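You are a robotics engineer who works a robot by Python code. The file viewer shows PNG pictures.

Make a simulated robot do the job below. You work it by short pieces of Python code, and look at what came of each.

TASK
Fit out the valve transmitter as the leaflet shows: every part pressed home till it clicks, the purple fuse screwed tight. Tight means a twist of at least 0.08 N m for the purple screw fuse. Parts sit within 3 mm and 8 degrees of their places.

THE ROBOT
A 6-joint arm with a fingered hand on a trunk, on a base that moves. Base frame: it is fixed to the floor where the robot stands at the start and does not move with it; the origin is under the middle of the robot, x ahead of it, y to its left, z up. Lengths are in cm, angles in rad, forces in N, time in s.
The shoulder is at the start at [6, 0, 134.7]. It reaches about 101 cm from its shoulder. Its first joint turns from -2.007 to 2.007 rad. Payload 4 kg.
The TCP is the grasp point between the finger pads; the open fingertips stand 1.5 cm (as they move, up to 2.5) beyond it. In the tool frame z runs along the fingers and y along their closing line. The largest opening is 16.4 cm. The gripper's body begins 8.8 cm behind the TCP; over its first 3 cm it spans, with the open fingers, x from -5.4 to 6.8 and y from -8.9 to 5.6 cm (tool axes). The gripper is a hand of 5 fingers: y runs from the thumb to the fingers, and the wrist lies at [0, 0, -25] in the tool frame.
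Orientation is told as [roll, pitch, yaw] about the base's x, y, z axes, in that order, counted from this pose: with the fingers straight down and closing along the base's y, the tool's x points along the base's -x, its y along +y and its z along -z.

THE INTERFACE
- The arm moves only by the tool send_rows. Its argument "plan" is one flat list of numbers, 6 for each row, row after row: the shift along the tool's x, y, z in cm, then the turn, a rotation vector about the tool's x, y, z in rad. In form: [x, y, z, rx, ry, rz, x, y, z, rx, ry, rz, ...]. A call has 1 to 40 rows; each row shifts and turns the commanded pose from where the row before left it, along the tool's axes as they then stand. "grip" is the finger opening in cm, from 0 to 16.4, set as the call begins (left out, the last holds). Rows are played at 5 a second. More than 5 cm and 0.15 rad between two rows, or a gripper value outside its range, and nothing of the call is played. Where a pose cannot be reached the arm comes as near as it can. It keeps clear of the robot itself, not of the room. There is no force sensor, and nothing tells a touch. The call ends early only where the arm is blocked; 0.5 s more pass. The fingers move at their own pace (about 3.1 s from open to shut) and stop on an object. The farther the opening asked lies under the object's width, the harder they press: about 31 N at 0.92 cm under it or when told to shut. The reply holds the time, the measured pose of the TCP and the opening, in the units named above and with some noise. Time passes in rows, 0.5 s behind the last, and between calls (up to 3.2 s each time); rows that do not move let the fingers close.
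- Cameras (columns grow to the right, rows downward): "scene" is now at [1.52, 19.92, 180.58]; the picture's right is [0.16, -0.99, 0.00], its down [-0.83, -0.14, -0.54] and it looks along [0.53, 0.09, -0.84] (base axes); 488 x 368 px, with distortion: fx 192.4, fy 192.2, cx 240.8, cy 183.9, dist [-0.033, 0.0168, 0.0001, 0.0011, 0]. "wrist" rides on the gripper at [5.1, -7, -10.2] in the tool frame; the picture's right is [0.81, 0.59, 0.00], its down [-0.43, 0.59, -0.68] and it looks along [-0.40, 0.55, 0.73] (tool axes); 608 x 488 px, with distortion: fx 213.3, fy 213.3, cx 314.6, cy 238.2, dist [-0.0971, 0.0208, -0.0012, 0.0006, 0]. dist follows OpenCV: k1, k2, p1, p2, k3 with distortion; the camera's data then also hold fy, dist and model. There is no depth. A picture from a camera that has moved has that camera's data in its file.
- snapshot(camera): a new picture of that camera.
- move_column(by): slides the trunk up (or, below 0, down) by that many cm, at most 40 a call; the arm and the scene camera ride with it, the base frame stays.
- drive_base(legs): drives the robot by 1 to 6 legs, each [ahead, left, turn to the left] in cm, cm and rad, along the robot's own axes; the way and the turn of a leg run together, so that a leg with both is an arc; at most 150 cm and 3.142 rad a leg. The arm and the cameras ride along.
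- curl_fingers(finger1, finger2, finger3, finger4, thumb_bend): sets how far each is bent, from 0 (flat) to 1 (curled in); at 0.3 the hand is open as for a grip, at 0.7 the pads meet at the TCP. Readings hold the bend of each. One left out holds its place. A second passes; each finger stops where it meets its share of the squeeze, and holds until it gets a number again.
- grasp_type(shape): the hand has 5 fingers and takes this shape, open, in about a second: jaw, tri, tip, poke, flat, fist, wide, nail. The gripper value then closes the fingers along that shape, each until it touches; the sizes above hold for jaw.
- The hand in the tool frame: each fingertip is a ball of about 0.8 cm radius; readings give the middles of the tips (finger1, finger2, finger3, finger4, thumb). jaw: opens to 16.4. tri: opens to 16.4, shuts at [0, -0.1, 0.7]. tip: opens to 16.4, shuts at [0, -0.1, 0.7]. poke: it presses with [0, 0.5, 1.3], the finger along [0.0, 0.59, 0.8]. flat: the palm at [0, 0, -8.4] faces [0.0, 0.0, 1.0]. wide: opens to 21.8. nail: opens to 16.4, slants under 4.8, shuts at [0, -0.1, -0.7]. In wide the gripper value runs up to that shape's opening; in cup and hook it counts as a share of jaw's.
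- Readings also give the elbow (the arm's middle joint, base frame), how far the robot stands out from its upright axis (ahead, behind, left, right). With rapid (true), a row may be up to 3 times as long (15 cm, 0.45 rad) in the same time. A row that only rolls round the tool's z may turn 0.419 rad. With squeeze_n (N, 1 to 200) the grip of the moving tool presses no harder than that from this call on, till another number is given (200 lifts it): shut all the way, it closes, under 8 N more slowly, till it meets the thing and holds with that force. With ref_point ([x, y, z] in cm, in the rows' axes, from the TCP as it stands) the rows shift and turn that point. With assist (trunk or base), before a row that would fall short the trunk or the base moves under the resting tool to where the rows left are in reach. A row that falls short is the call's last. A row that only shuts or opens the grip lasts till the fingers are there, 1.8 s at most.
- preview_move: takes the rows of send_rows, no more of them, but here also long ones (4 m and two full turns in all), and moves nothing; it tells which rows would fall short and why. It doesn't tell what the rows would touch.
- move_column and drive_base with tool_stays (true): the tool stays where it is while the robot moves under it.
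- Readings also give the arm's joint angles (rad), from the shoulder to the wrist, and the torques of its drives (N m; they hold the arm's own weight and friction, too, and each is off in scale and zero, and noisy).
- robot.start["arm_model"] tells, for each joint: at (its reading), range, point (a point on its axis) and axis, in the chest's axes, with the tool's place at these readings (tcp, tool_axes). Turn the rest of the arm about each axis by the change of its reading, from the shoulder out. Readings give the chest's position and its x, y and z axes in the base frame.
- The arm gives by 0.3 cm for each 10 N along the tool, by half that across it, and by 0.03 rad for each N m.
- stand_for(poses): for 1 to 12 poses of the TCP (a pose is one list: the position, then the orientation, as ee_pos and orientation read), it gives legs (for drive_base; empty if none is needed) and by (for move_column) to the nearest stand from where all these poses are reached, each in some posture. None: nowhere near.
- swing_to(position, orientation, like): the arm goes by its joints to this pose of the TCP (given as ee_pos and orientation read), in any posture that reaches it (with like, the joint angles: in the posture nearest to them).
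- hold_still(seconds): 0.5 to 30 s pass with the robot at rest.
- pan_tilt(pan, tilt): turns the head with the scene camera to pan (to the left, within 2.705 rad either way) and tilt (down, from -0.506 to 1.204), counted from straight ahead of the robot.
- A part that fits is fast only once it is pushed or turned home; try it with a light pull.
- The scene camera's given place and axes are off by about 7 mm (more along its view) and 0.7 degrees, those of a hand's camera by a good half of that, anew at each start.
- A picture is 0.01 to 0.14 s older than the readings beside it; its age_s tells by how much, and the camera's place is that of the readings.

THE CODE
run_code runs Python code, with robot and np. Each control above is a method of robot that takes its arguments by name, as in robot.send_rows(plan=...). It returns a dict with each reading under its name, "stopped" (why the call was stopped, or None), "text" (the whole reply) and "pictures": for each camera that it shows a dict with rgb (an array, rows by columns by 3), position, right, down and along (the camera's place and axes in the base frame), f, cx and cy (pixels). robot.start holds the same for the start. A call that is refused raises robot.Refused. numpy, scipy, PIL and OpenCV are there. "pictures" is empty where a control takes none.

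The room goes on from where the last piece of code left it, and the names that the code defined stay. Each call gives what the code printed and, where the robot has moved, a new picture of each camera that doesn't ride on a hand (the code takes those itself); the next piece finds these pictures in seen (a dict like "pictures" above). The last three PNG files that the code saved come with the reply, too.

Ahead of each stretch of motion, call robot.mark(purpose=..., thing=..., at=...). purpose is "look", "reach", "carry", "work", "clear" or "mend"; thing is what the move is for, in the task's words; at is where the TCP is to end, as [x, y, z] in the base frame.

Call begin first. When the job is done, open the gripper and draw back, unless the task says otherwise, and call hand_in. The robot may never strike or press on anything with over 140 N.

Request:
begin()

```text
The code runs in /workdir/runs/start0.
clock: 0.0
ee_pos: [49.09, -0.74, 116.96]
orientation: [-0.001, 0.002, 0.001]
grip_width: 16.39
shape: jaw
bend: [0.3, 0.3, 0.3, 0.3, 0.3]
fingertips: [[8.47, -2.8, 0.75], [5.25, 7.24, 0.64], [-5.26, 7.23, 0.71], [-8.51, -2.81, 0.7], [0.11, -8.98, 0.69]]
joint angles: [0.019, 0.227, 0.0, 2.136, 0.0, 0.778, -1.59]
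joint torques: [-0.41, -13.74, -0.57, -7.14, -0.03, -0.09, 0.28]
elbow: [17.45, -0.36, 168.28]
trunk travel left (down, up): [-87.5, 11.5]
robot x, y, heading: [0.28, -0.12, -0.003]
stands out: [58.7, 30.8, 30.8, 30.8]
chest position: [0.2, 0.16, 134.78]
chest axes: [[1.0, 0.0, -0.0011], [0.0, 1.0, -0.0008], [0.0011, 0.0008, 1.0]]
head pan, tilt: [0.166, 0.998]
at 0 s; pictures: scene
```

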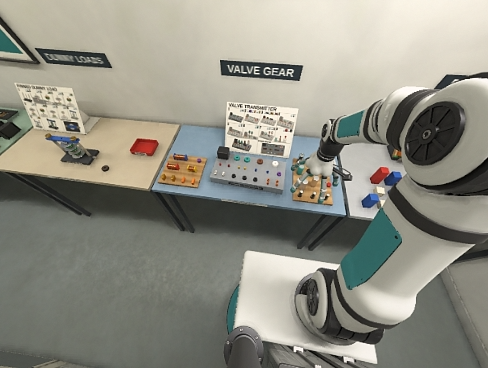

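```python
from PIL import Image
import json
print({k:(v if k not in('pictures',) else None) for k,v in robot.start.items()})
p=robot.start['pictures']
for k,v in p.items():
    print(k,{a:b for a,b in v.items() if a!='rgb'})
def save(im,name,box=None,s=1):
    I=Image.fromarray(np.asarray(im))
    if box: I=I.crop(box)
    if s!=1: I=I.resize((int(I.width*s),int(I.height*s)),Image.BICUBIC)
    I.save(name)
save(p['scene']['rgb'],'a.png',(140,80,380,240),5)
w=robot.snapshot(camera='wrist')
print(w.keys()); print(w['text'])
save(w['pictures']['wrist']['rgb'],'w.png',None,2)
```

```text
{'stopped': None, 'text': 'clock: 0.0\nee_pos: [49.09, -0.74, 116.96]\norientation: [-0.001, 0.002, 0.001]\ngrip_width: 16.39\nshape: jaw\nbend: [0.3, 0.3, 0.3, 0.3, 0.3]\nfingertips: [[8.47, -2.8, 0.75], [5.25, 7.24, 0.64], [-5.26, 7.23, 0.71], [-8.51, -2.81, 0.7], [0.11, -8.98, 0.69]]\njoint angles: [0.019, 0.227, 0.0, 2.136, 0.0, 0.778, -1.59]\njoint torques: [-0.41, -13.74, -0.57, -7.14, -0.03, -0.09, 0.28]\nelbow: [17.45, -0.36, 168.28]\ntrunk travel left (down, up): [-87.5, 11.5]\nrobot x, y, heading: [0.28, -0.12, -0.003]\nstands out: [58.7, 30.8, 30.8, 30.8]\nchest position: [0.2, 0.16, 134.78]\nchest axes: [[1.0, 0.0, -0.0011], [0.0, 1.0, -0.0008], [0.0011, 0.0008, 1.0]]\nhead pan, tilt: [0.166, 0.998]', 'clock': 0.0, 'ee_pos': [49.09, -0.74, 116.96], 'orientation': [-0.001, 0.002, 0.001], 'grip_width': 16.39, 'shape': 'jaw', 'bend': [0.3, 0.3, 0.3, 0.3, 0.3], 'fingertips': [[8.47, -2.8, 0.75], [5.25, 7.24, 0.64], [-5.26, 7.23, 0.71], [-8.51, -2.81, 0.7], [0.11, -8.98, 0.69]], 'joint angles': [0.019, 0.227, 0.0, 2.136, 0.0, 0.778, -1.59], 'joint torques': [-0.41, -13.74, -0.57, -7.14, -0.03, -0.09, 0.28], 'elbow': [17.45, -0.36, 168.28], 'trunk travel left (down, up)': [-87.5, 11.5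], 'robot x, y, heading': [0.28, -0.12, -0.003], 'stands out': [58.7, 30.8, 30.8, 30.8], 'chest position': [0.2, 0.16, 134.78], 'chest axes': [[1.0, 0.0, -0.0011], [0.0, 1.0, -0.0008], [0.0011, 0.0008, 1.0]], 'head pan, tilt': [0.166, 0.998], 'pictures': None, 'arm_model': {'at': [0.01937, 0.22637, 0.0, 2.13611, -0.00017, 0.77911, -1.59017], 'range': [[-1.95477, 1.95477], [-0.31416, 2.70526], [0.0, 0.0], [0.03491, 2.56563], [-2.86234, 2.86234], [-1.41372, 1.41372], [-3.00197, 3.00197]], 'point': [[5.86, -0.1, -9.96], [5.85, -0.11, 0.04], [8.22, -0.17, 10.36], [17.53, -0.37, 33.55], [29.39, -0.59, 27.1], [48.73, -0.95, 7.56], [48.73, -0.94, 0.56]], 'axis': [[0.0011, 0.0008, -1.0], [0.0194, 0.9998, 0.0009], [0.0, 0.0, 0.0], [0.0194, 0.9998, 0.0009], [0.7033, -0.013, -0.7107], [0.0193, 0.9998, 0.0008], [0.0012, 0.0008, -1.0]], 'slides': [False, False, False, False, False, False, False], 'tcp': [48.75, -0.93, -17.44], 'tool_axes': [[-1.0, -0.0001, -0.0012], [-0.0001, 1.0, 0.0008], [0.0012, 0.0008, -1.0]]}}
scene {'position': array([  1.52,  19.92, 180.58]), 'right': array([ 1.643e-01, -9.864e-01,  6.000e-04]), 'down': array([-0.8299, -0.1386, -0.5404]), 'along': array([ 0.5332,  0.0883, -0.8414]), 'f': 192.4, 'cx': 240.8, 'cy': 183.9, 'fy': 192.2, 'dist': array([-0.033 ,  0.0168,  0.0001,  0.0011,  0.    ]), 'model': 'radial', 'age_s': 0.121}
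wrist {'position': array([ 43.88,  -7.8 , 127.31]), 'right': array([-8.094e-01,  5.872e-01, -6.000e-04]), 'down': array([0.4319, 0.5959, 0.677 ]), 'along': array([ 0.3979,  0.5477, -0.736 ]), 'f': 213.3, 'cx': 314.6, 'cy': 238.2, 'fy': 213.3, 'dist': array([-0.0971,  0.0208, -0.0012,  0.0006,  0.    ]), 'model': 'radial', 'age_s': 0.122}
dict_keys(['stopped', 'text', 'taken', 'pictures'])
taken
at 0 s; pictures: a.png, w.png
```

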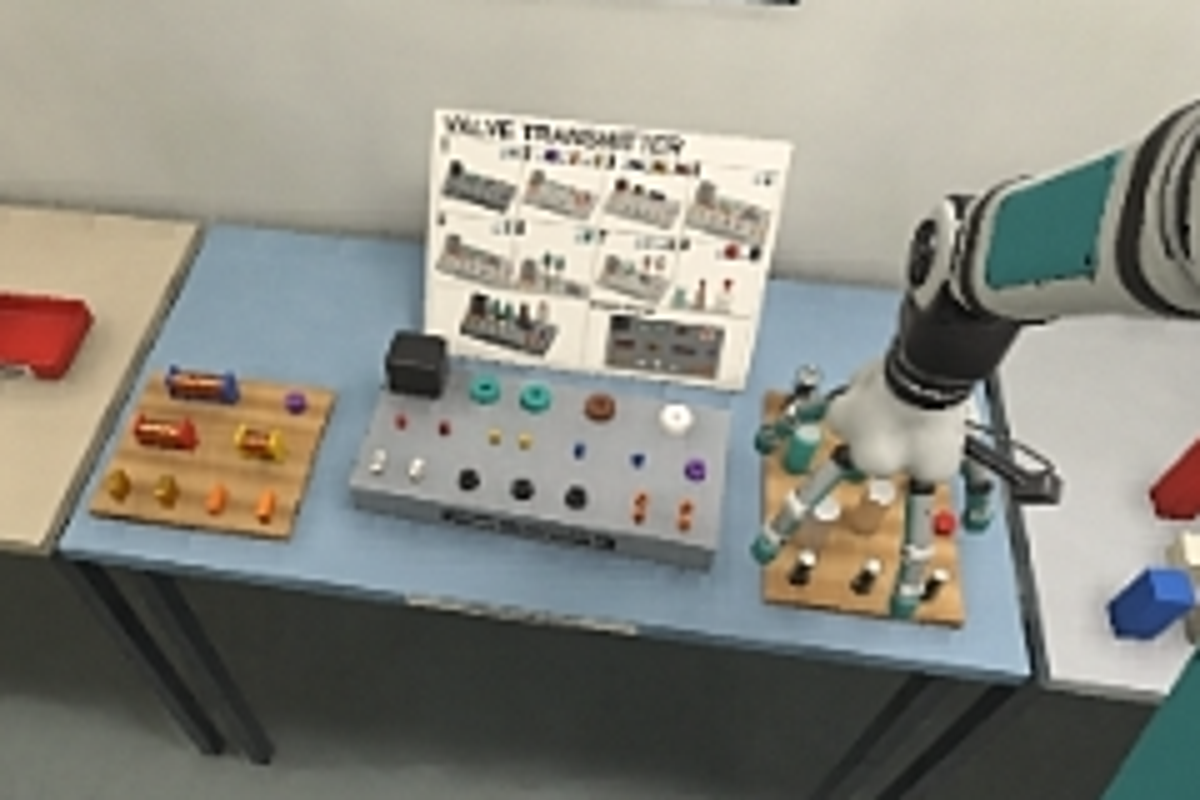

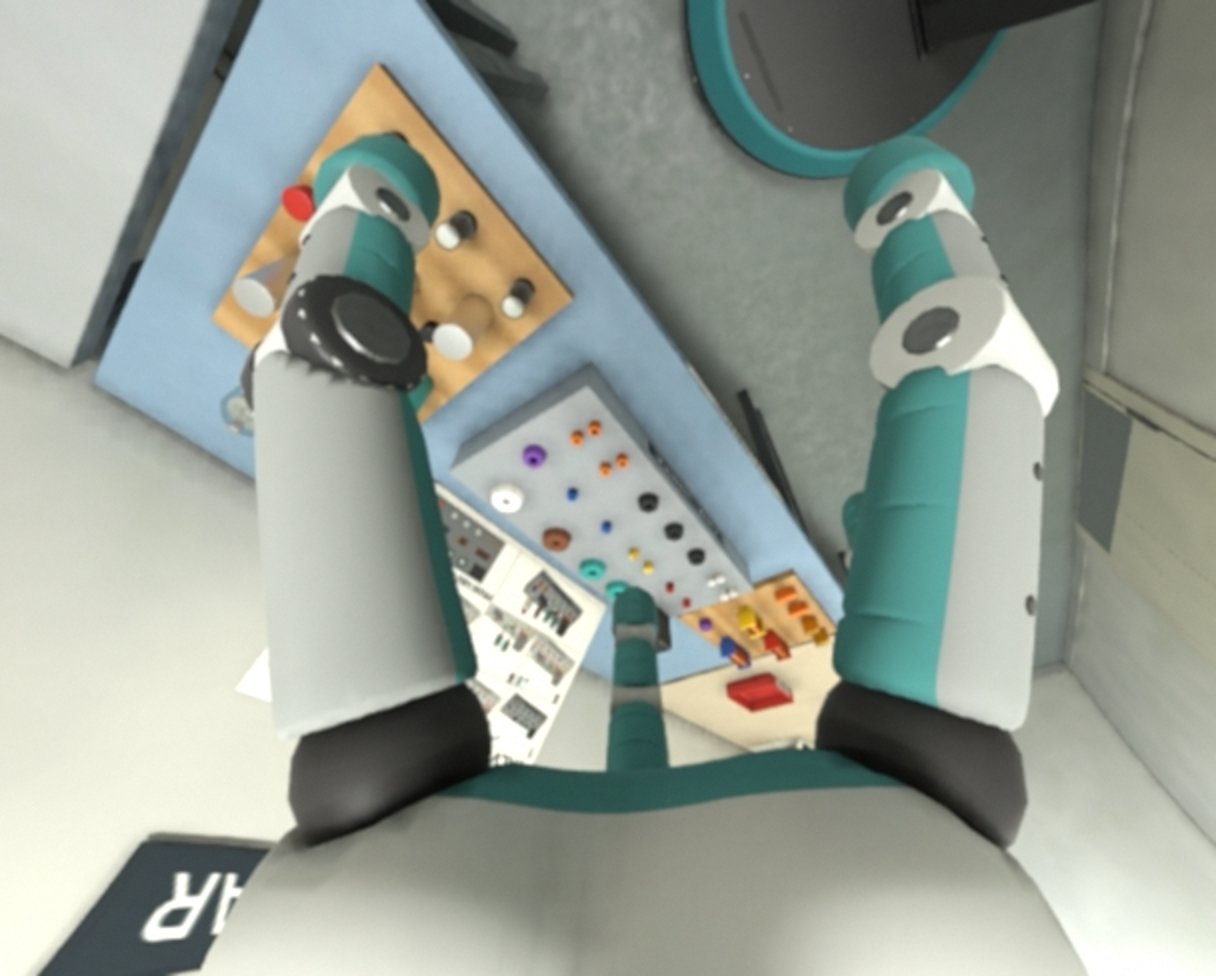

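```python
import cv2
from scipy.spatial.transform import Rotation as Rot
np.set_printoptions(precision=3,suppress=True,linewidth=150)
def K(c): return np.array([[c['f'],0,c['cx']],[0,c.get('fy',c['f']),c['cy']],[0,0,1.]])
def Rc(c): return np.array([c['right'],c['down'],c['along']]).T
def ray(c,uv):
    n=cv2.undistortPointsIter(np.array([[uv]],float),K(c),np.array(c['dist'],float),None,None,(cv2.TERM_CRITERIA_COUNT|cv2.TERM_CRITERIA_EPS,100,1e-9))[0,0]
    d=Rc(c)@np.array([n[0],n[1],1.]); return d/np.linalg.norm(d)
def proj(c,P):
    P=np.atleast_2d(np.array(P,float)); q=(P-c['position'])@Rc(c)
    uv,_=cv2.projectPoints(q,np.zeros(3),np.zeros(3),K(c),np.array(c['dist'],float)); return uv[:,0]
def onz(c,uv,z):
    d=ray(c,uv); return c['position']+d*(z-c['position'][2])/d[2]
def tri(obs):
    A=np.zeros((3,3));b=np.zeros(3)
    for c,uv in obs:
        d=ray(c,uv);M=np.eye(3)-np.outer(d,d);A+=M;b+=M@c['position']
    P=np.linalg.solve(A,b)
    return P,[np.round(proj(c,P)[0]-uv,1) for c,uv in obs]
def snap(cam,n=1):
    cs=[robot.snapshot(camera=cam)['pictures'][cam] for i in range(n)]
    c=dict(cs[-1]); c['rgb']=np.clip(np.mean([x['rgb'].astype(float) for x in cs],0)+.5,0,255).astype(np.uint8)
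    for k in('position','right','down','along'): c[k]=np.mean([x[k] for x in cs],0)
    return c
S0=snap('scene',8);W0=snap('wrist',8)
s=lambda x,y:(140+x/5-.4,80+y/5-.4)
wv=lambda x,y:(x/2-.25,y/2-.25)
for n,a,b in [('purple',s(695,469),wv(534,456)),('white',s(676,417),wv(506,498)),('brown',s(600,406),wv(556,539)),('blk',s(575,496),wv(648,502)),('boardcorner',s(762,600),wv(573,297)),('boardcorner2',s(963,625),wv(380,65)),('chassis',s(716,549),wv(597,383)),('lboard',s(290,538),wv(793,571))]:
    print(n,*tri([(S0,a),(W0,b)]))
save(S0['rgb'],'a.png',(215,95,305,165),12)
print(robot.snapshot(camera='scene')['pictures']['scene']['position'],robot.snapshot(camera='scene')['pictures']['scene']['position'])
```

```text
purple [68.239  9.302 92.856] [array([ 0.1, -1. ]), array([ 1.7, -2.1])]
white [75.222 11.878 93.026] [array([ 0.2, -0.9]), array([ 1.7, -1.6])]
brown [75.687 20.831 92.793] [array([ 0.2, -1. ]), array([ 1.7, -1.7])]
blk [62.653 22.264 92.464] [array([ 0. , -1.1]), array([ 1.5, -2.1])]
boardcorner [56.241  0.364 86.35 ] [array([-0.4, -0.9]), array([ 0.9, -2.9])]
boardcorner2 [ 57.161 -21.951  84.889] [array([-0.8, -0.3]), array([-1.8, -3.9])]
chassis [57.831  6.538 92.664] [array([-0.1, -0.6]), array([ 0.8, -1.5])]
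lboard [55.402 54.054 87.121] [array([-0.1, -1.5]), array([ 1.5, -2.1])]
[  1.52  19.92 180.58] [  1.52  19.92 180.58]
at 0 s; pictures: a.png
```

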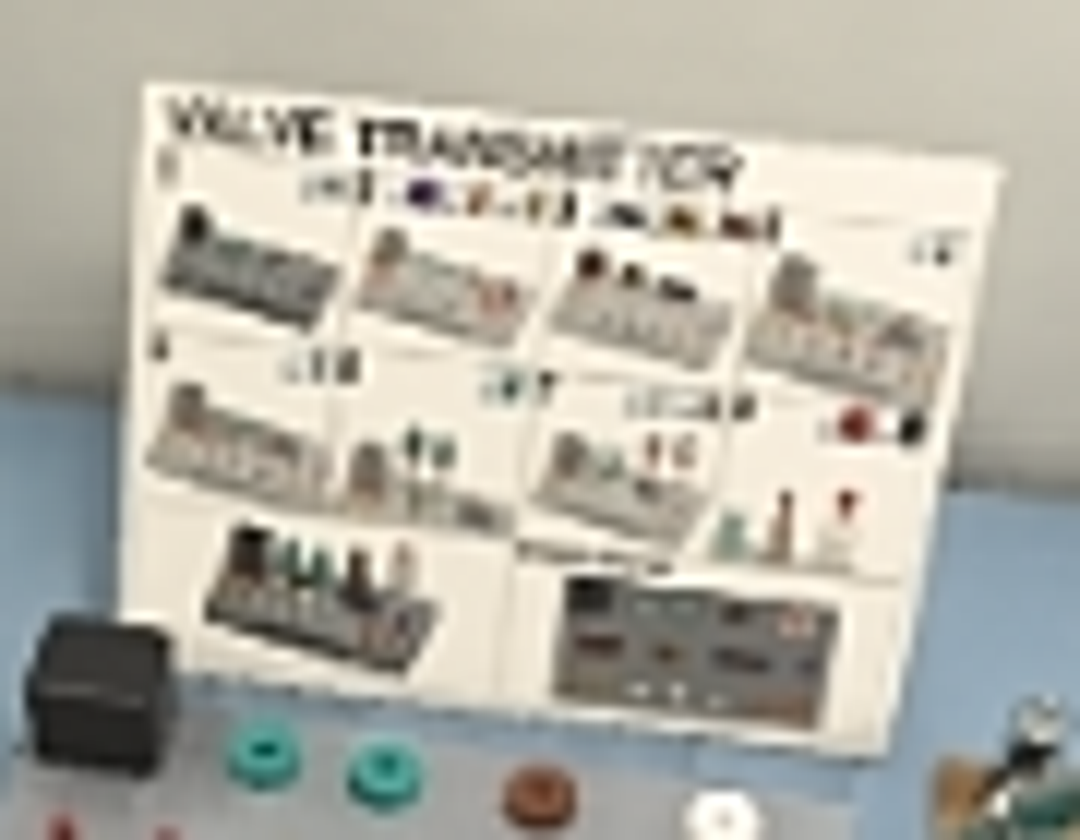

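```python
for n,a in [('benchFL',s(57,549)),('benchFR',s(1030,674)),('benchBL',s(208,225)),('benchBR',s(900,290)),('leafBL',s(423,352)),('leafBR',s(745,390)),('lb FL',s(93,511)),('lb FR',s(290,538)),('lb BR',s(334,390)),('lb BL',s(152,373)),('rb FL',s(762,600)),('rb FR',s(963,625)),('rb BL',s(765,392))]:
    print(n,onz(S0,a,85.5))
for n,a in [('leafTL',s(436,110)),('leafTR',s(793,143))]:
    for z in (110,115,120):print(n,onz(S0,a,z))
for n,a in [('chFL',s(352,485)),('chFR',s(716,549)),('chBR',s(730,408))]:
    print(n,onz(S0,a,92))
save(S0['rgb'],'a.png',None,2.5)
save(W0['rgb'],'w.png',(90,20,450,400),3)
```

```text
benchFL [49.432 80.748 85.5  ]
benchFR [ 51.817 -28.773  85.5  ]
benchBL [105.904  81.889  85.5  ]
benchBR [108.883 -18.13   85.5  ]
leafBL [86.353 45.163 85.5  ]
leafBR [86.776  2.795 85.5  ]
lb FL [55.142 78.66  85.5  ]
lb FR [55.377 54.33  85.5  ]
lb BR [78.034 55.118 85.5  ]
lb BL [76.989 79.542 85.5  ]
rb FL [56.184 -0.046 85.5  ]
rb FR [ 56.665 -22.123  85.5  ]
rb BL [86.869  0.234 85.5  ]
leafTL [103.408  45.48  110.   ]
leafTL [ 96.19   43.669 115.   ]
leafTL [ 88.972  41.859 120.   ]
leafTR [104.136   2.73  110.   ]
leafTR [ 96.866   3.948 115.   ]
leafTR [ 89.597   5.166 120.   ]
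chFL [59.616 47.079 92.   ]
chFR [57.902  6.358 92.   ]
chBR [77.835  5.642 92.   ]
at 0 s; pictures: a.png, w.png
```

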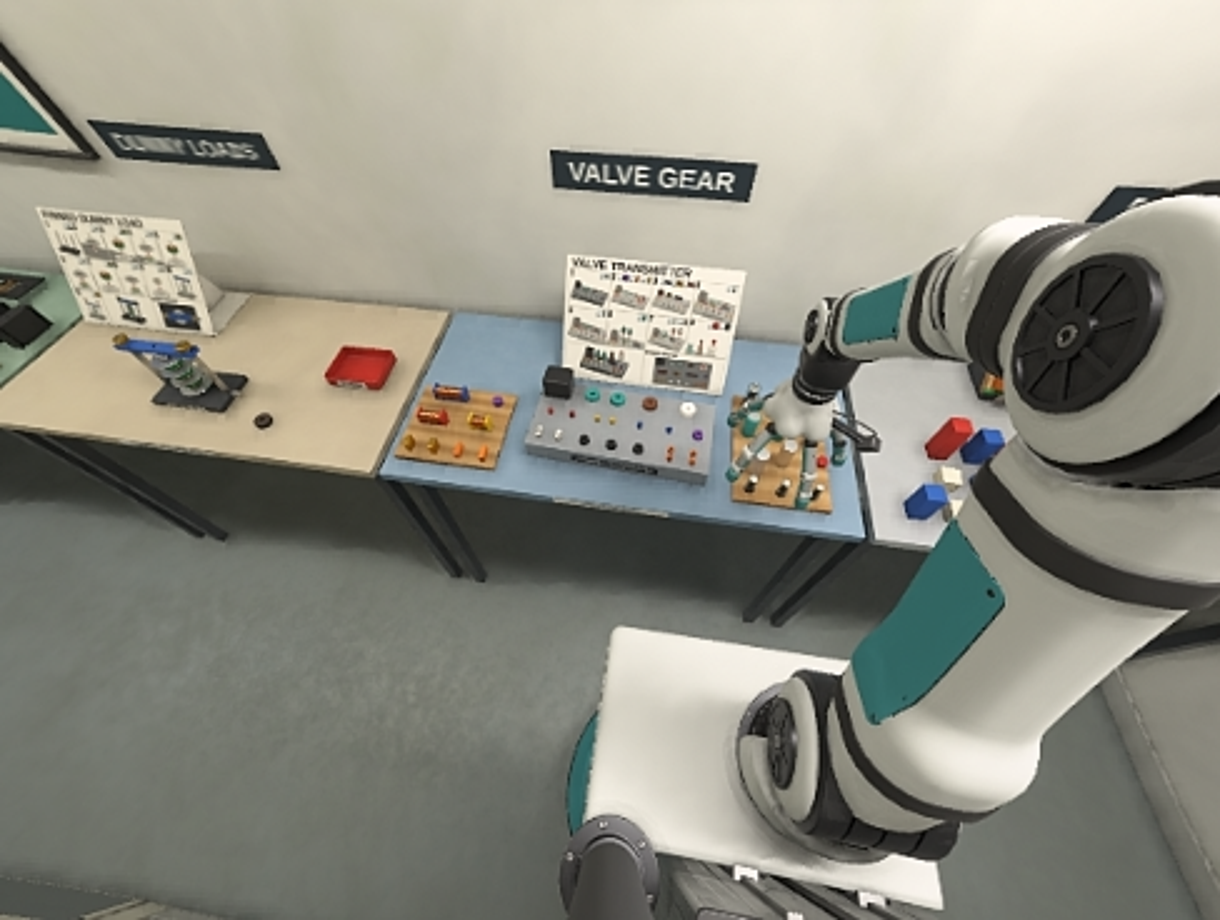

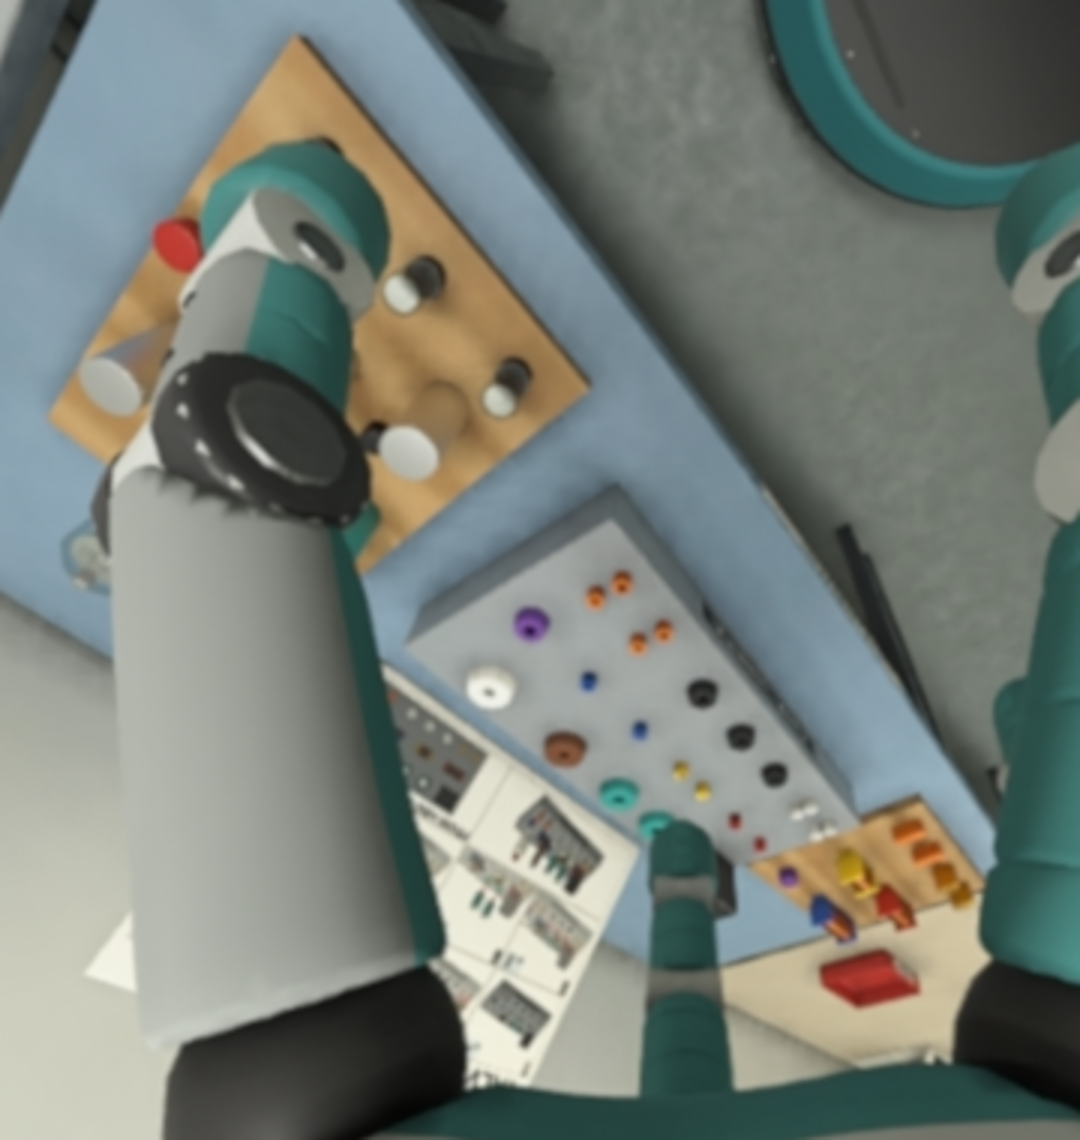

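```python
AM=robot.start['arm_model']
from scipy.optimize import least_squares
R0=np.diag([-1.,1,-1])
def o2R(o): return Rot.from_euler('xyz',o).as_matrix()@R0
def R2o(R): return Rot.from_matrix(R@R0.T).as_euler('xyz')
def fk(q):
    R=np.eye(3);t=np.zeros(3)
    for i in range(7):
        ax=np.array(AM['axis'][i]);
        if np.linalg.norm(ax)<.5: continue
        r=Rot.from_rotvec(ax/np.linalg.norm(ax)*(q[i]-AM['at'][i])).as_matrix();p=np.array(AM['point'][i])
        t=R@(p-r@p)+t;R=R@r
    return R@np.array(AM['tcp'])+t,R@np.array(AM['tool_axes']).T
rg=np.array(AM['range']);idx=[0,1,3,4,5,6]
def ik(P,R,chest,q0=None):
    q0=np.array(AM['at'] if q0 is None else q0,float)
    def f(x):
        q=q0.copy();q[idx]=x;p,r=fk(q)
        return np.r_[p+chest-P,30*Rot.from_matrix(r@R.T).as_rotvec()]
    r=least_squares(f,np.clip(q0[idx],rg[idx,0]+1e-3,rg[idx,1]-1e-3),bounds=(rg[idx,0],rg[idx,1]))
    q=q0.copy();q[idx]=r.x;return q,np.linalg.norm(r.fun)
for ch in ([15,28,134.7],[15,28,128],[15,28,122]):
    print(ch)
    for P in ([73,74,89],[59,75,89],[73,74,105],[82,-17,93],[82,-17,110],[60,-18,90],[75,12,105],[60,28,95],[60,28,115]):
        q,e=ik(np.array(P),o2R([0,0,0]),np.array(ch));print('  ',P,q,round(e,2))
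print(robot.stand_for(poses=[[73,74,89,0,0,0],[59,75,89,0,0,0],[80,-15,93,0,0,0],[60,-18,90,0,0,0],[75,12,110,0,0,0]]))
```

```text
[15, 28, 134.7]
   [73, 74, 89] [-0.724  1.427  0.     0.813  0.     0.903 -0.847] 0.0
   [59, 75, 89] [-0.89   1.177  0.     1.349  0.     0.617 -0.681] 0.0
   [73, 74, 105] [-0.724  1.089  0.     1.029  0.     1.025 -0.847] 0.0
   [82, -17, 93] [ 0.633  1.68   0.     0.206 -0.002  1.23  -2.204] 1.24
   [82, -17, 110] [ 0.633  1.374  0.     0.363 -0.001  1.405 -2.204] 0.0
   [60, -18, 90] [ 0.865  1.147  0.     1.378 -0.003  0.617 -2.434] 0.0
   [75, 12, 105] [ 0.285  0.751  0.     1.673 -0.002  0.718 -1.855] 0.0
   [60, 28, 95] [-0.003  0.727  0.     2.19  -0.004  0.225 -1.564] 0.0
   [60, 28, 115] [-0.003  0.188  0.     2.264 -0.001  0.691 -1.567] 0.0
[15, 28, 128]
   [73, 74, 89] [-0.724  1.267  0.     0.943  0.     0.934 -0.847] 0.0
   [59, 75, 89] [-0.89   1.027  0.     1.436  0.     0.68  -0.681] 0.0
   [73, 74, 105] [-0.724  0.988  0.     1.038  0.     1.117 -0.847] 0.0
   [82, -17, 93] [ 0.633  1.593  0.     0.206 -0.001  1.336 -2.204] 0.33
   [82, -17, 110] [ 0.633  1.216  0.     0.495 -0.001  1.414 -2.204] 0.69
   [60, -18, 90] [ 0.865  0.998  0.     1.459 -0.002  0.684 -2.434] 0.0
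   [75, 12, 105] [ 0.285  0.629  0.     1.679 -0.002  0.834 -1.855] 0.0
   [60, 28, 95] [-0.003  0.533  0.     2.249 -0.003  0.36  -1.566] 0.0
   [60, 28, 115] [-0.003  0.053  0.     2.219 -0.001  0.871 -1.567] 0.0
[15, 28, 122]
   [73, 74, 89] [-0.724  1.147  0.     1.009  0.     0.987 -0.847] 0.0
   [59, 75, 89] [-0.89   0.905  0.     1.484  0.     0.754 -0.681] 0.0
   [73, 74, 105] [-0.724  0.918  0.     1.009  0.     1.216 -0.847] 0.0
   [82, -17, 93] [ 0.633  1.453  0.     0.321 -0.001  1.368 -2.204] 0.0
   [82, -17, 110] [ 0.633  1.085  0.     0.595 -0.001  1.414 -2.204] 1.83
   [60, -18, 90] [ 0.865  0.878  0.     1.503 -0.002  0.761 -2.434] 0.0
   [75, 12, 105] [ 0.285  0.535  0.     1.659 -0.001  0.948 -1.855] 0.0
   [60, 28, 95] [-0.003  0.368  0.     2.273 -0.002  0.502 -1.566] 0.0
   [60, 28, 115] [-0.003 -0.039  0.     2.151 -0.001  1.031 -1.567] 0.0
{'stopped': None, 'text': 'legs: [[37.5, 30.0, 0.0]]\nby: 0.0', 'legs': [[37.5, 30.0, 0.0]], 'by': 0.0, 'pictures': {}}
at 0 s; pictures: scene
```

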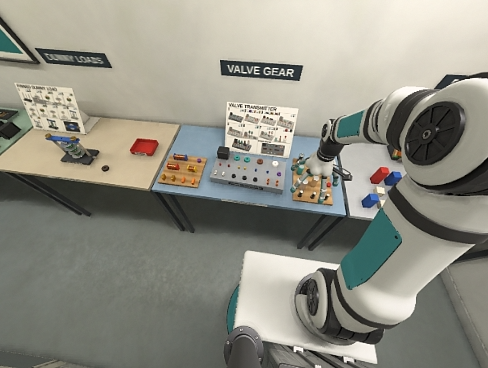

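```python
LOG=[]
def show(r):
    print({k:r[k] for k in ('clock','ee_pos','orientation','grip_width','shape','stopped') if k in r})
last=robot.start
robot.mark(purpose='look',thing='leaflet of the valve transmitter',at=[67,26,109])
r=robot.drive_base(legs=[[18,27,0]]);print(r['text'])
W1=snap('wrist',6);S1=snap('scene',6)
r=robot.move_column(by=-8);print(r['text']);last=r
W2=snap('wrist',6);S2=snap('scene',6)
save(W2['rgb'],'w.png',None,2);save(S2['rgb'],'a.png',(130,70,460,270),4)
```

```text
clock: 2.0
ee_pos: [66.93, 26.57, 117.18]
orientation: [-0.004, 0.003, 0.006]
grip_width: 16.39
shape: jaw
bend: [0.3, 0.3, 0.3, 0.3, 0.3]
fingertips: [[8.47, -2.8, 0.75], [5.25, 7.24, 0.64], [-5.26, 7.23, 0.71], [-8.51, -2.81, 0.7], [0.11, -8.98, 0.69]]
joint angles: [0.024, 0.22, 0.0, 2.142, 0.0, 0.78, -1.595]
joint torques: [0.59, -14.29, 0.02, -7.25, 0.08, -0.02, 0.23]
elbow: [35.38, 26.8, 168.47]
trunk travel left (down, up): [-87.5, 11.5]
robot x, y, heading: [17.99, 27.04, 0.004]
stands out: [58.7, 35.1, 31.4, 31.5]
chest position: [18.21, 27.34, 134.61]
chest axes: [[1.0, 0.0063, -0.0027], [-0.0063, 1.0, -0.0033], [0.0027, 0.0033, 1.0]]
head pan, tilt: [0.166, 0.998]
clock: 3.5
ee_pos: [66.95, 26.35, 109.17]
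orientation: [-0.002, 0.003, 0.008]
grip_width: 16.39
shape: jaw
bend: [0.3, 0.3, 0.3, 0.3, 0.3]
fingertips: [[8.47, -2.8, 0.75], [5.25, 7.24, 0.64], [-5.26, 7.23, 0.71], [-8.51, -2.81, 0.7], [0.11, -8.98, 0.69]]
joint angles: [0.021, 0.225, 0.0, 2.136, -0.002, 0.78, -1.59]
joint torques: [-0.28, -13.36, -0.08, -7.7, -0.03, -0.11, 0.22]
elbow: [35.53, 27.02, 160.23]
trunk travel left (down, up): [-79.5, 19.5]
robot x, y, heading: [17.98, 27.04, 0.004]
stands out: [58.6, 35.1, 31.4, 31.5]
chest position: [18.04, 26.97, 126.72]
chest axes: [[1.0, 0.0063, -0.001], [-0.0063, 1.0, -0.0008], [0.001, 0.0008, 1.0]]
head pan, tilt: [0.166, 0.998]
at 4 s; pictures: scene, w.png, a.png
```

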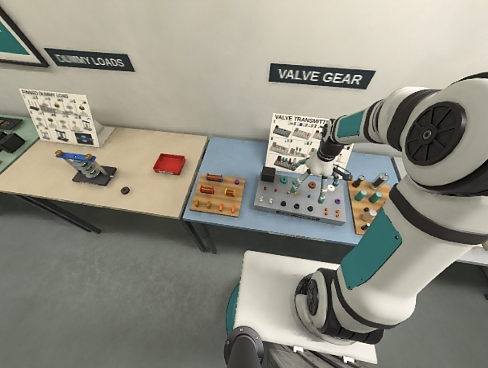

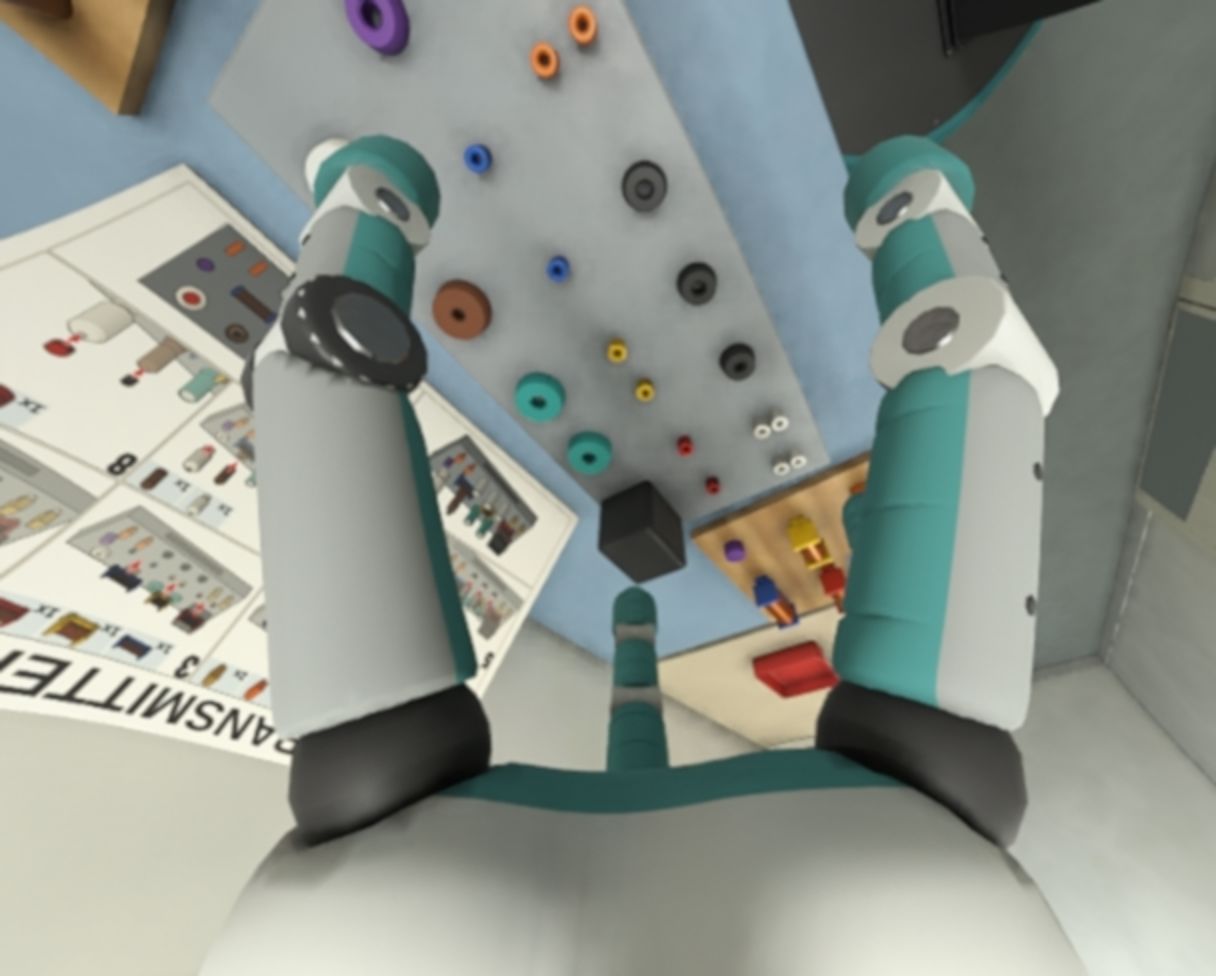

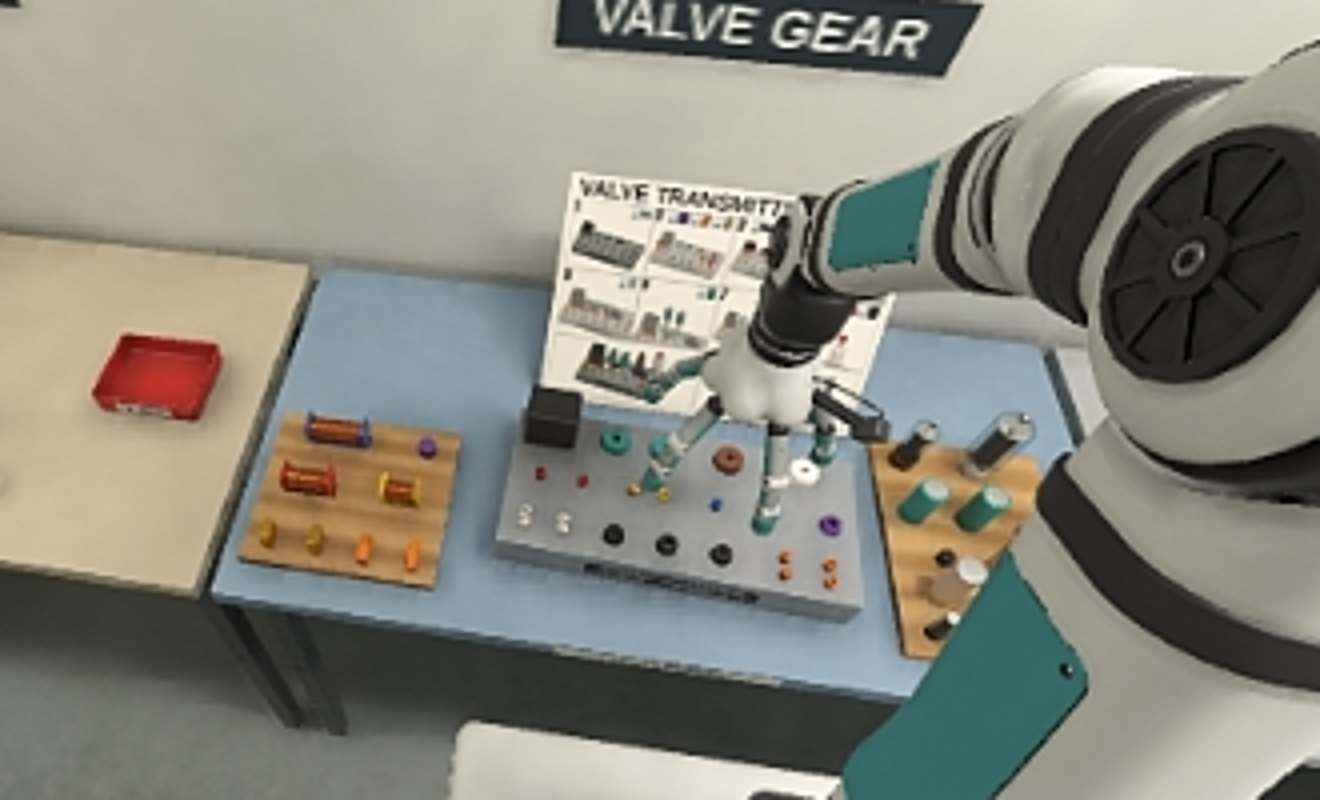

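```python
def camtool(c,r):
    R=o2R(r['orientation']);return R.T@(c['position']-np.array(r['ee_pos'])),R.T@Rc(c)
print(camtool(W2,last));print(camtool(W0,robot.start))
print(W2['position'],W1['position'])
s2=lambda x,y:(130+x/4-.4,70+y/4-.4)
BR=tri([(W2,wv(185,165)),(S0,s(745,390))]);BL=tri([(W2,wv(579,518)),(S0,s(423,352))]);print(BR,BL)
print(tri([(W0,wv(236,688)),(S0,s(793,143))]), tri([(S2,s2(573,172)),(S0,s(436,110))]))
save(W1['rgb'],'w.png',None,2)
```

```text
(array([  5.287,  -7.069, -10.21 ]), array([[ 0.808, -0.432, -0.4  ],
       [ 0.589,  0.594,  0.548],
       [ 0.   , -0.678,  0.735]]))
(array([  5.238,  -7.065, -10.332]), array([[ 0.809, -0.431, -0.4  ],
       [ 0.588,  0.595,  0.548],
       [ 0.002, -0.678,  0.735]]))
[ 61.75  19.26 119.41] [ 61.94  19.56 127.39]
(array([88.55 ,  2.385, 84.044]), [array([ 2.8, -0.8]), array([ 0.2, -0.5])]) (array([86.885, 45.252, 86.225]), [array([ 2. , -3.3]), array([-0. , -1.4])])
(array([100.197,   3.116, 113.025]), [array([ 2.5, -0.8]), array([ 0.6, -0.4])]) (array([101.963,  45.026, 111.408]), [array([-0.2,  0.7]), array([ 0.1, -0.6])])
at 4 s; pictures: w.png
```

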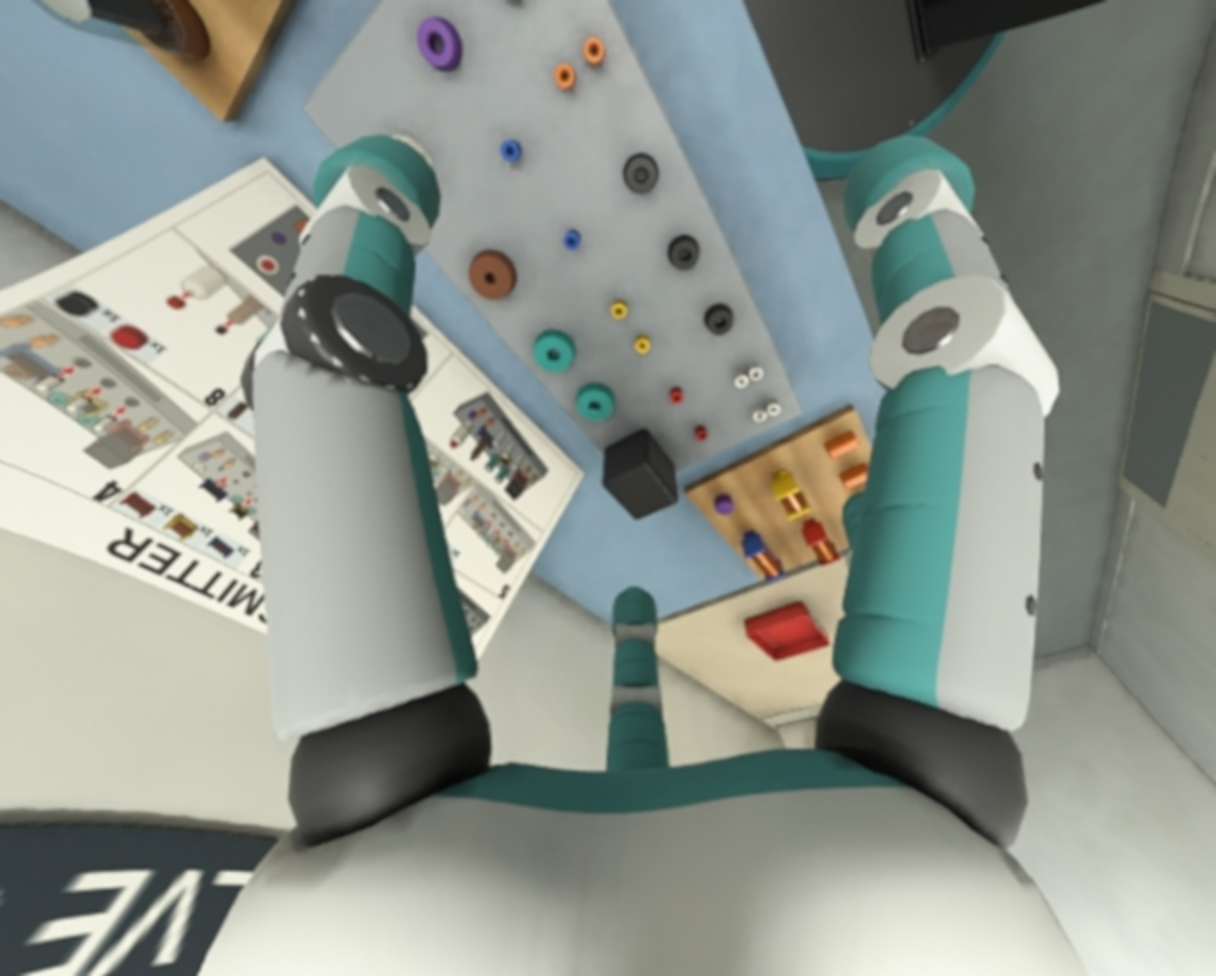

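```python
def rect(c,O,U,V,w,h,ppc):
    us,vs=np.meshgrid(np.arange(int(w*ppc))/ppc,np.arange(int(h*ppc))/ppc)
    P=O+us[...,None]*U+vs[...,None]*V
    q=(P.reshape(-1,3)-c['position'])@Rc(c)
    x=q[:,0]/q[:,2];y=q[:,1]/q[:,2];r2=x*x+y*y;k=c['dist']
    d=1+k[0]*r2+k[1]*r2*r2
    u=c['f']*(x*d+2*k[2]*x*y+k[3]*(r2+2*x*x))+c['cx'];v=c['fy']*(y*d+k[2]*(r2+2*y*y)+2*k[3]*x*y)+c['cy']
    u[q[:,2]<=0]=-10
    return cv2.remap(c['rgb'],u.reshape(us.shape).astype(np.float32),v.reshape(us.shape).astype(np.float32),cv2.INTER_CUBIC)
LV=np.array([87.5-100.5,0,85-112.5]);LV/=np.linalg.norm(LV);LO=np.array([100.5,46,112.5])-LV*1;LU=np.array([0,-1.,0])
save(rect(W2,LO,LU,LV,45,33,30),'a.png');save(rect(W1,LO,LU,LV,45,33,30),'b.png')
```

```text
at 4 s; pictures: a.png, b.png
```

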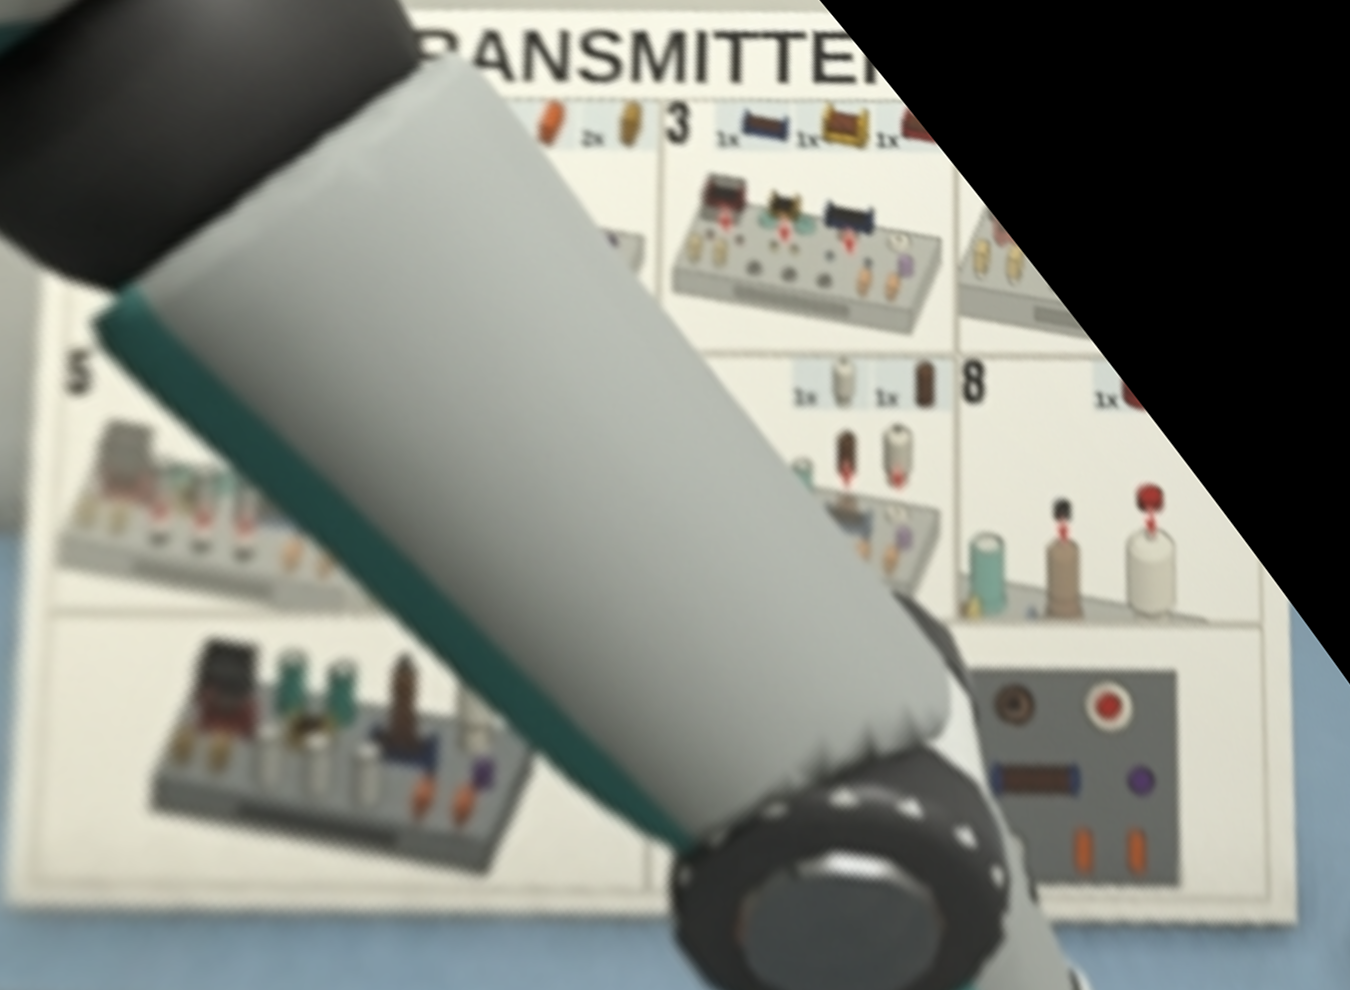

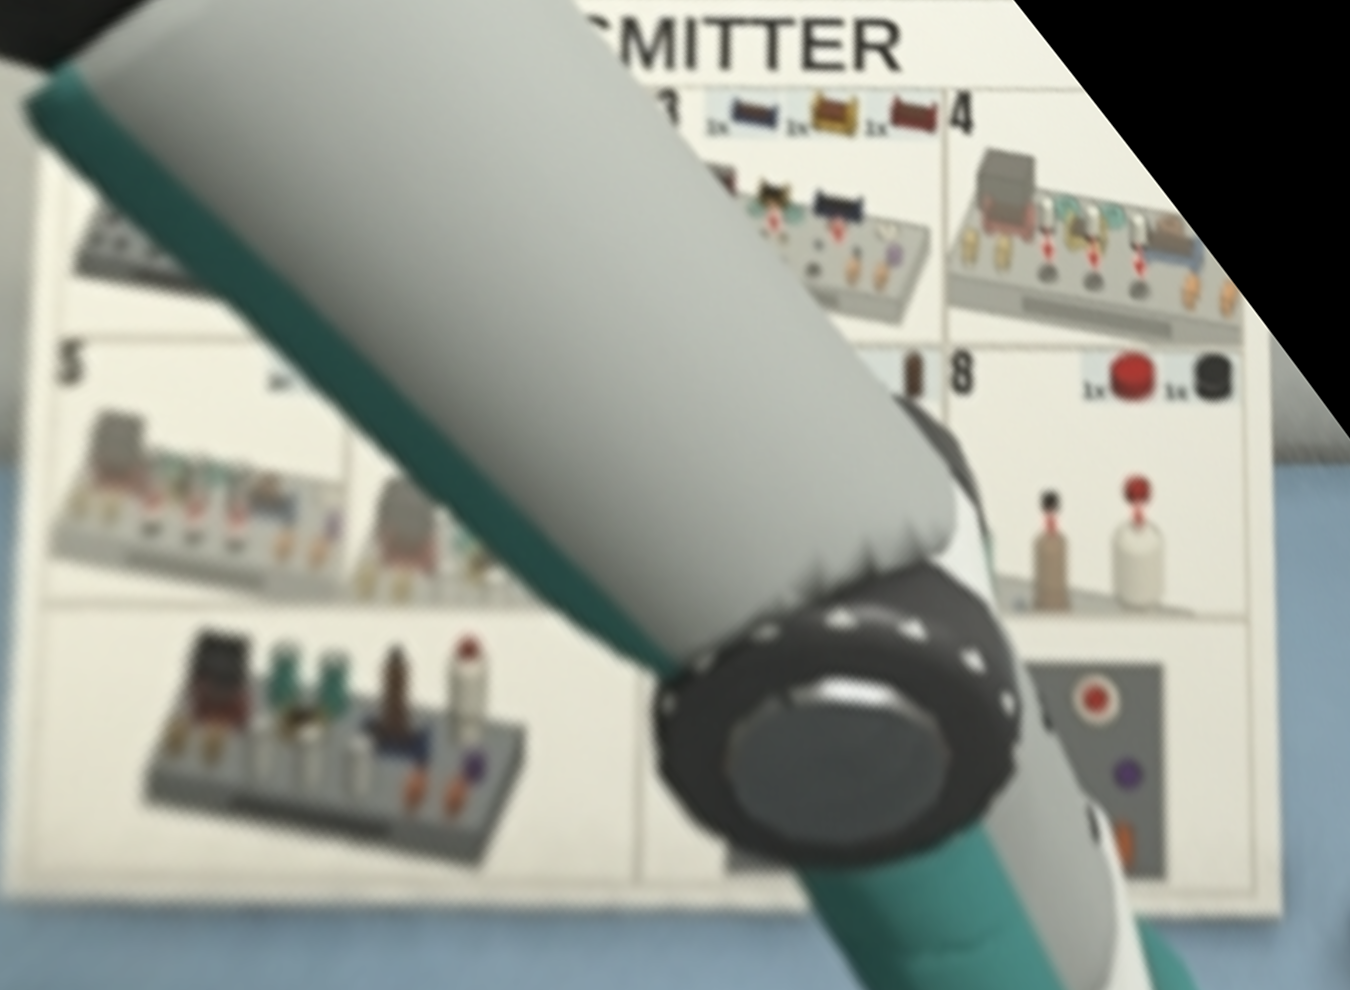

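```python
from scipy.spatial.transform import Slerp
def Rz(a): return Rot.from_euler('z',a).as_matrix()
def Ry(yaw): return o2R([0,0,yaw])
CP=np.array([66.95,26.4,109.15]);CR=Ry(0.005)
PIC={'W0':W0,'W1':W1,'W2':W2}
def rows_for(wps,step=4.5,astep=0.14,P0=None,R0_=None):
    P=CP.copy() if P0 is None else P0.copy();R=CR.copy() if R0_ is None else R0_.copy();rows=[]
    for w in wps:
        P1=np.array(w[0],float);R1=R if w[1] is None else (Ry(w[1]) if np.isscalar(w[1]) else w[1])
        st=w[2] if len(w)>2 else step
        rv=Rot.from_matrix(R.T@R1).as_rotvec()
        n=max(1,int(np.ceil(max(np.linalg.norm(P1-P)/st,np.linalg.norm(rv)/astep)-1e-6)))
        d=(P1-P)/n;dr=Rot.from_rotvec(rv/n).as_matrix()
        for i in range(n):
            rows.append(np.r_[R.T@d,rv/n]);P=P+d;R=R@dr
    return rows,P,R
def send(rows,P,R,**kw):
    global CP,CR,last
    r=robot.send_rows(plan=[float(x) for x in np.ravel(rows)],**kw)
    CP,CR=P,R;last=r;LOG.append((CP.copy(),CR.copy(),r))
    e=np.array(r['ee_pos'])-CP;eo=Rot.from_matrix(o2R(r['orientation'])@CR.T).as_rotvec()
    print('t',r['clock'],'cmd',CP,'err',e,'rot err',eo,'grip',r['grip_width'],'STOPPED '+str(r['stopped']) if r['stopped'] else '')
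    return r
def go(*wps,**kw):
    rows,P,R=rows_for(wps);return send(rows,P,R,**kw)
def pic(name,n=4):
    c=snap('wrist',n);c['CP']=CP.copy();c['CR']=CR.copy();c['r']={k:v for k,v in last.items() if k not in('pictures','text')};PIC[name]=c;return c
robot.mark(purpose='look',thing='leaflet, on the way to the left parts board',at=[70,54,108])
r=go(([69,38,109],0));print(r['text']);print(r['pictures'].keys());c1=pic('L1')
go(([70,46,108],0));c2=pic('L2')
go(([70,54,108],0));c3=pic('L3')
for c,n in((c1,'a'),(c2,'b'),(c3,'c')):
    save(rect(c,LO,LU,LV,45,33,30),n+'.png');print(c['CR'].T@(c['position']-c['CP']),camtool(c,c['r'])[0])
```

```text
t 5.3 cmd [ 69.  38. 109.] err [-0.19 -0.04  0.11] rot err [-0.002  0.003 -0.002] grip 16.39 
clock: 5.3
ee_pos: [68.81, 37.96, 109.11]
orientation: [-0.002, 0.003, -0.002]
grip_width: 16.39
shape: jaw
bend: [0.3, 0.3, 0.3, 0.3, 0.3]
fingertips: [[8.47, -2.8, 0.75], [5.25, 7.24, 0.64], [-5.26, 7.23, 0.71], [-8.51, -2.81, 0.7], [0.11, -8.98, 0.69]]
joint angles: [-0.232, 0.302, 0.0, 2.03, -0.002, 0.81, -1.33]
joint torques: [-1.22, -15.22, -0.14, -7.43, -0.05, 0.01, 0.27]
elbow: [37.96, 30.23, 159.04]
joints allow a turn about the tool's z of: [4.363, -1.571]
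trunk travel left (down, up): [-79.5, 19.5]
robot x, y, heading: [17.98, 27.04, 0.004]
stands out: [60.7, 35.1, 31.4, 31.5]
chest position: [18.06, 27.02, 126.72]
chest axes: [[1.0, 0.0064, -0.0011], [-0.0064, 1.0, -0.0011], [0.0011, 0.0012, 1.0]]
head pan, tilt: [0.166, 0.998]
dict_keys([])
t 6.1 cmd [ 70.  46. 108.] err [-0.06 -0.01  0.14] rot err [-0.006  0.005 -0.001] grip 16.39 
t 6.9 cmd [ 70.  54. 108.] err [-0.21  0.02  0.14] rot err [-0.006  0.005 -0.003] grip 16.39 
[  5.23  -7.05 -10.3 ] [  5.057  -7.04  -10.161]
[  5.23  -6.98 -10.39] [  5.214  -7.036 -10.182]
[  5.26  -6.81 -10.48] [  5.081  -6.907 -10.273]
at 7 s; pictures: scene, a.png, b.png, c.png
```

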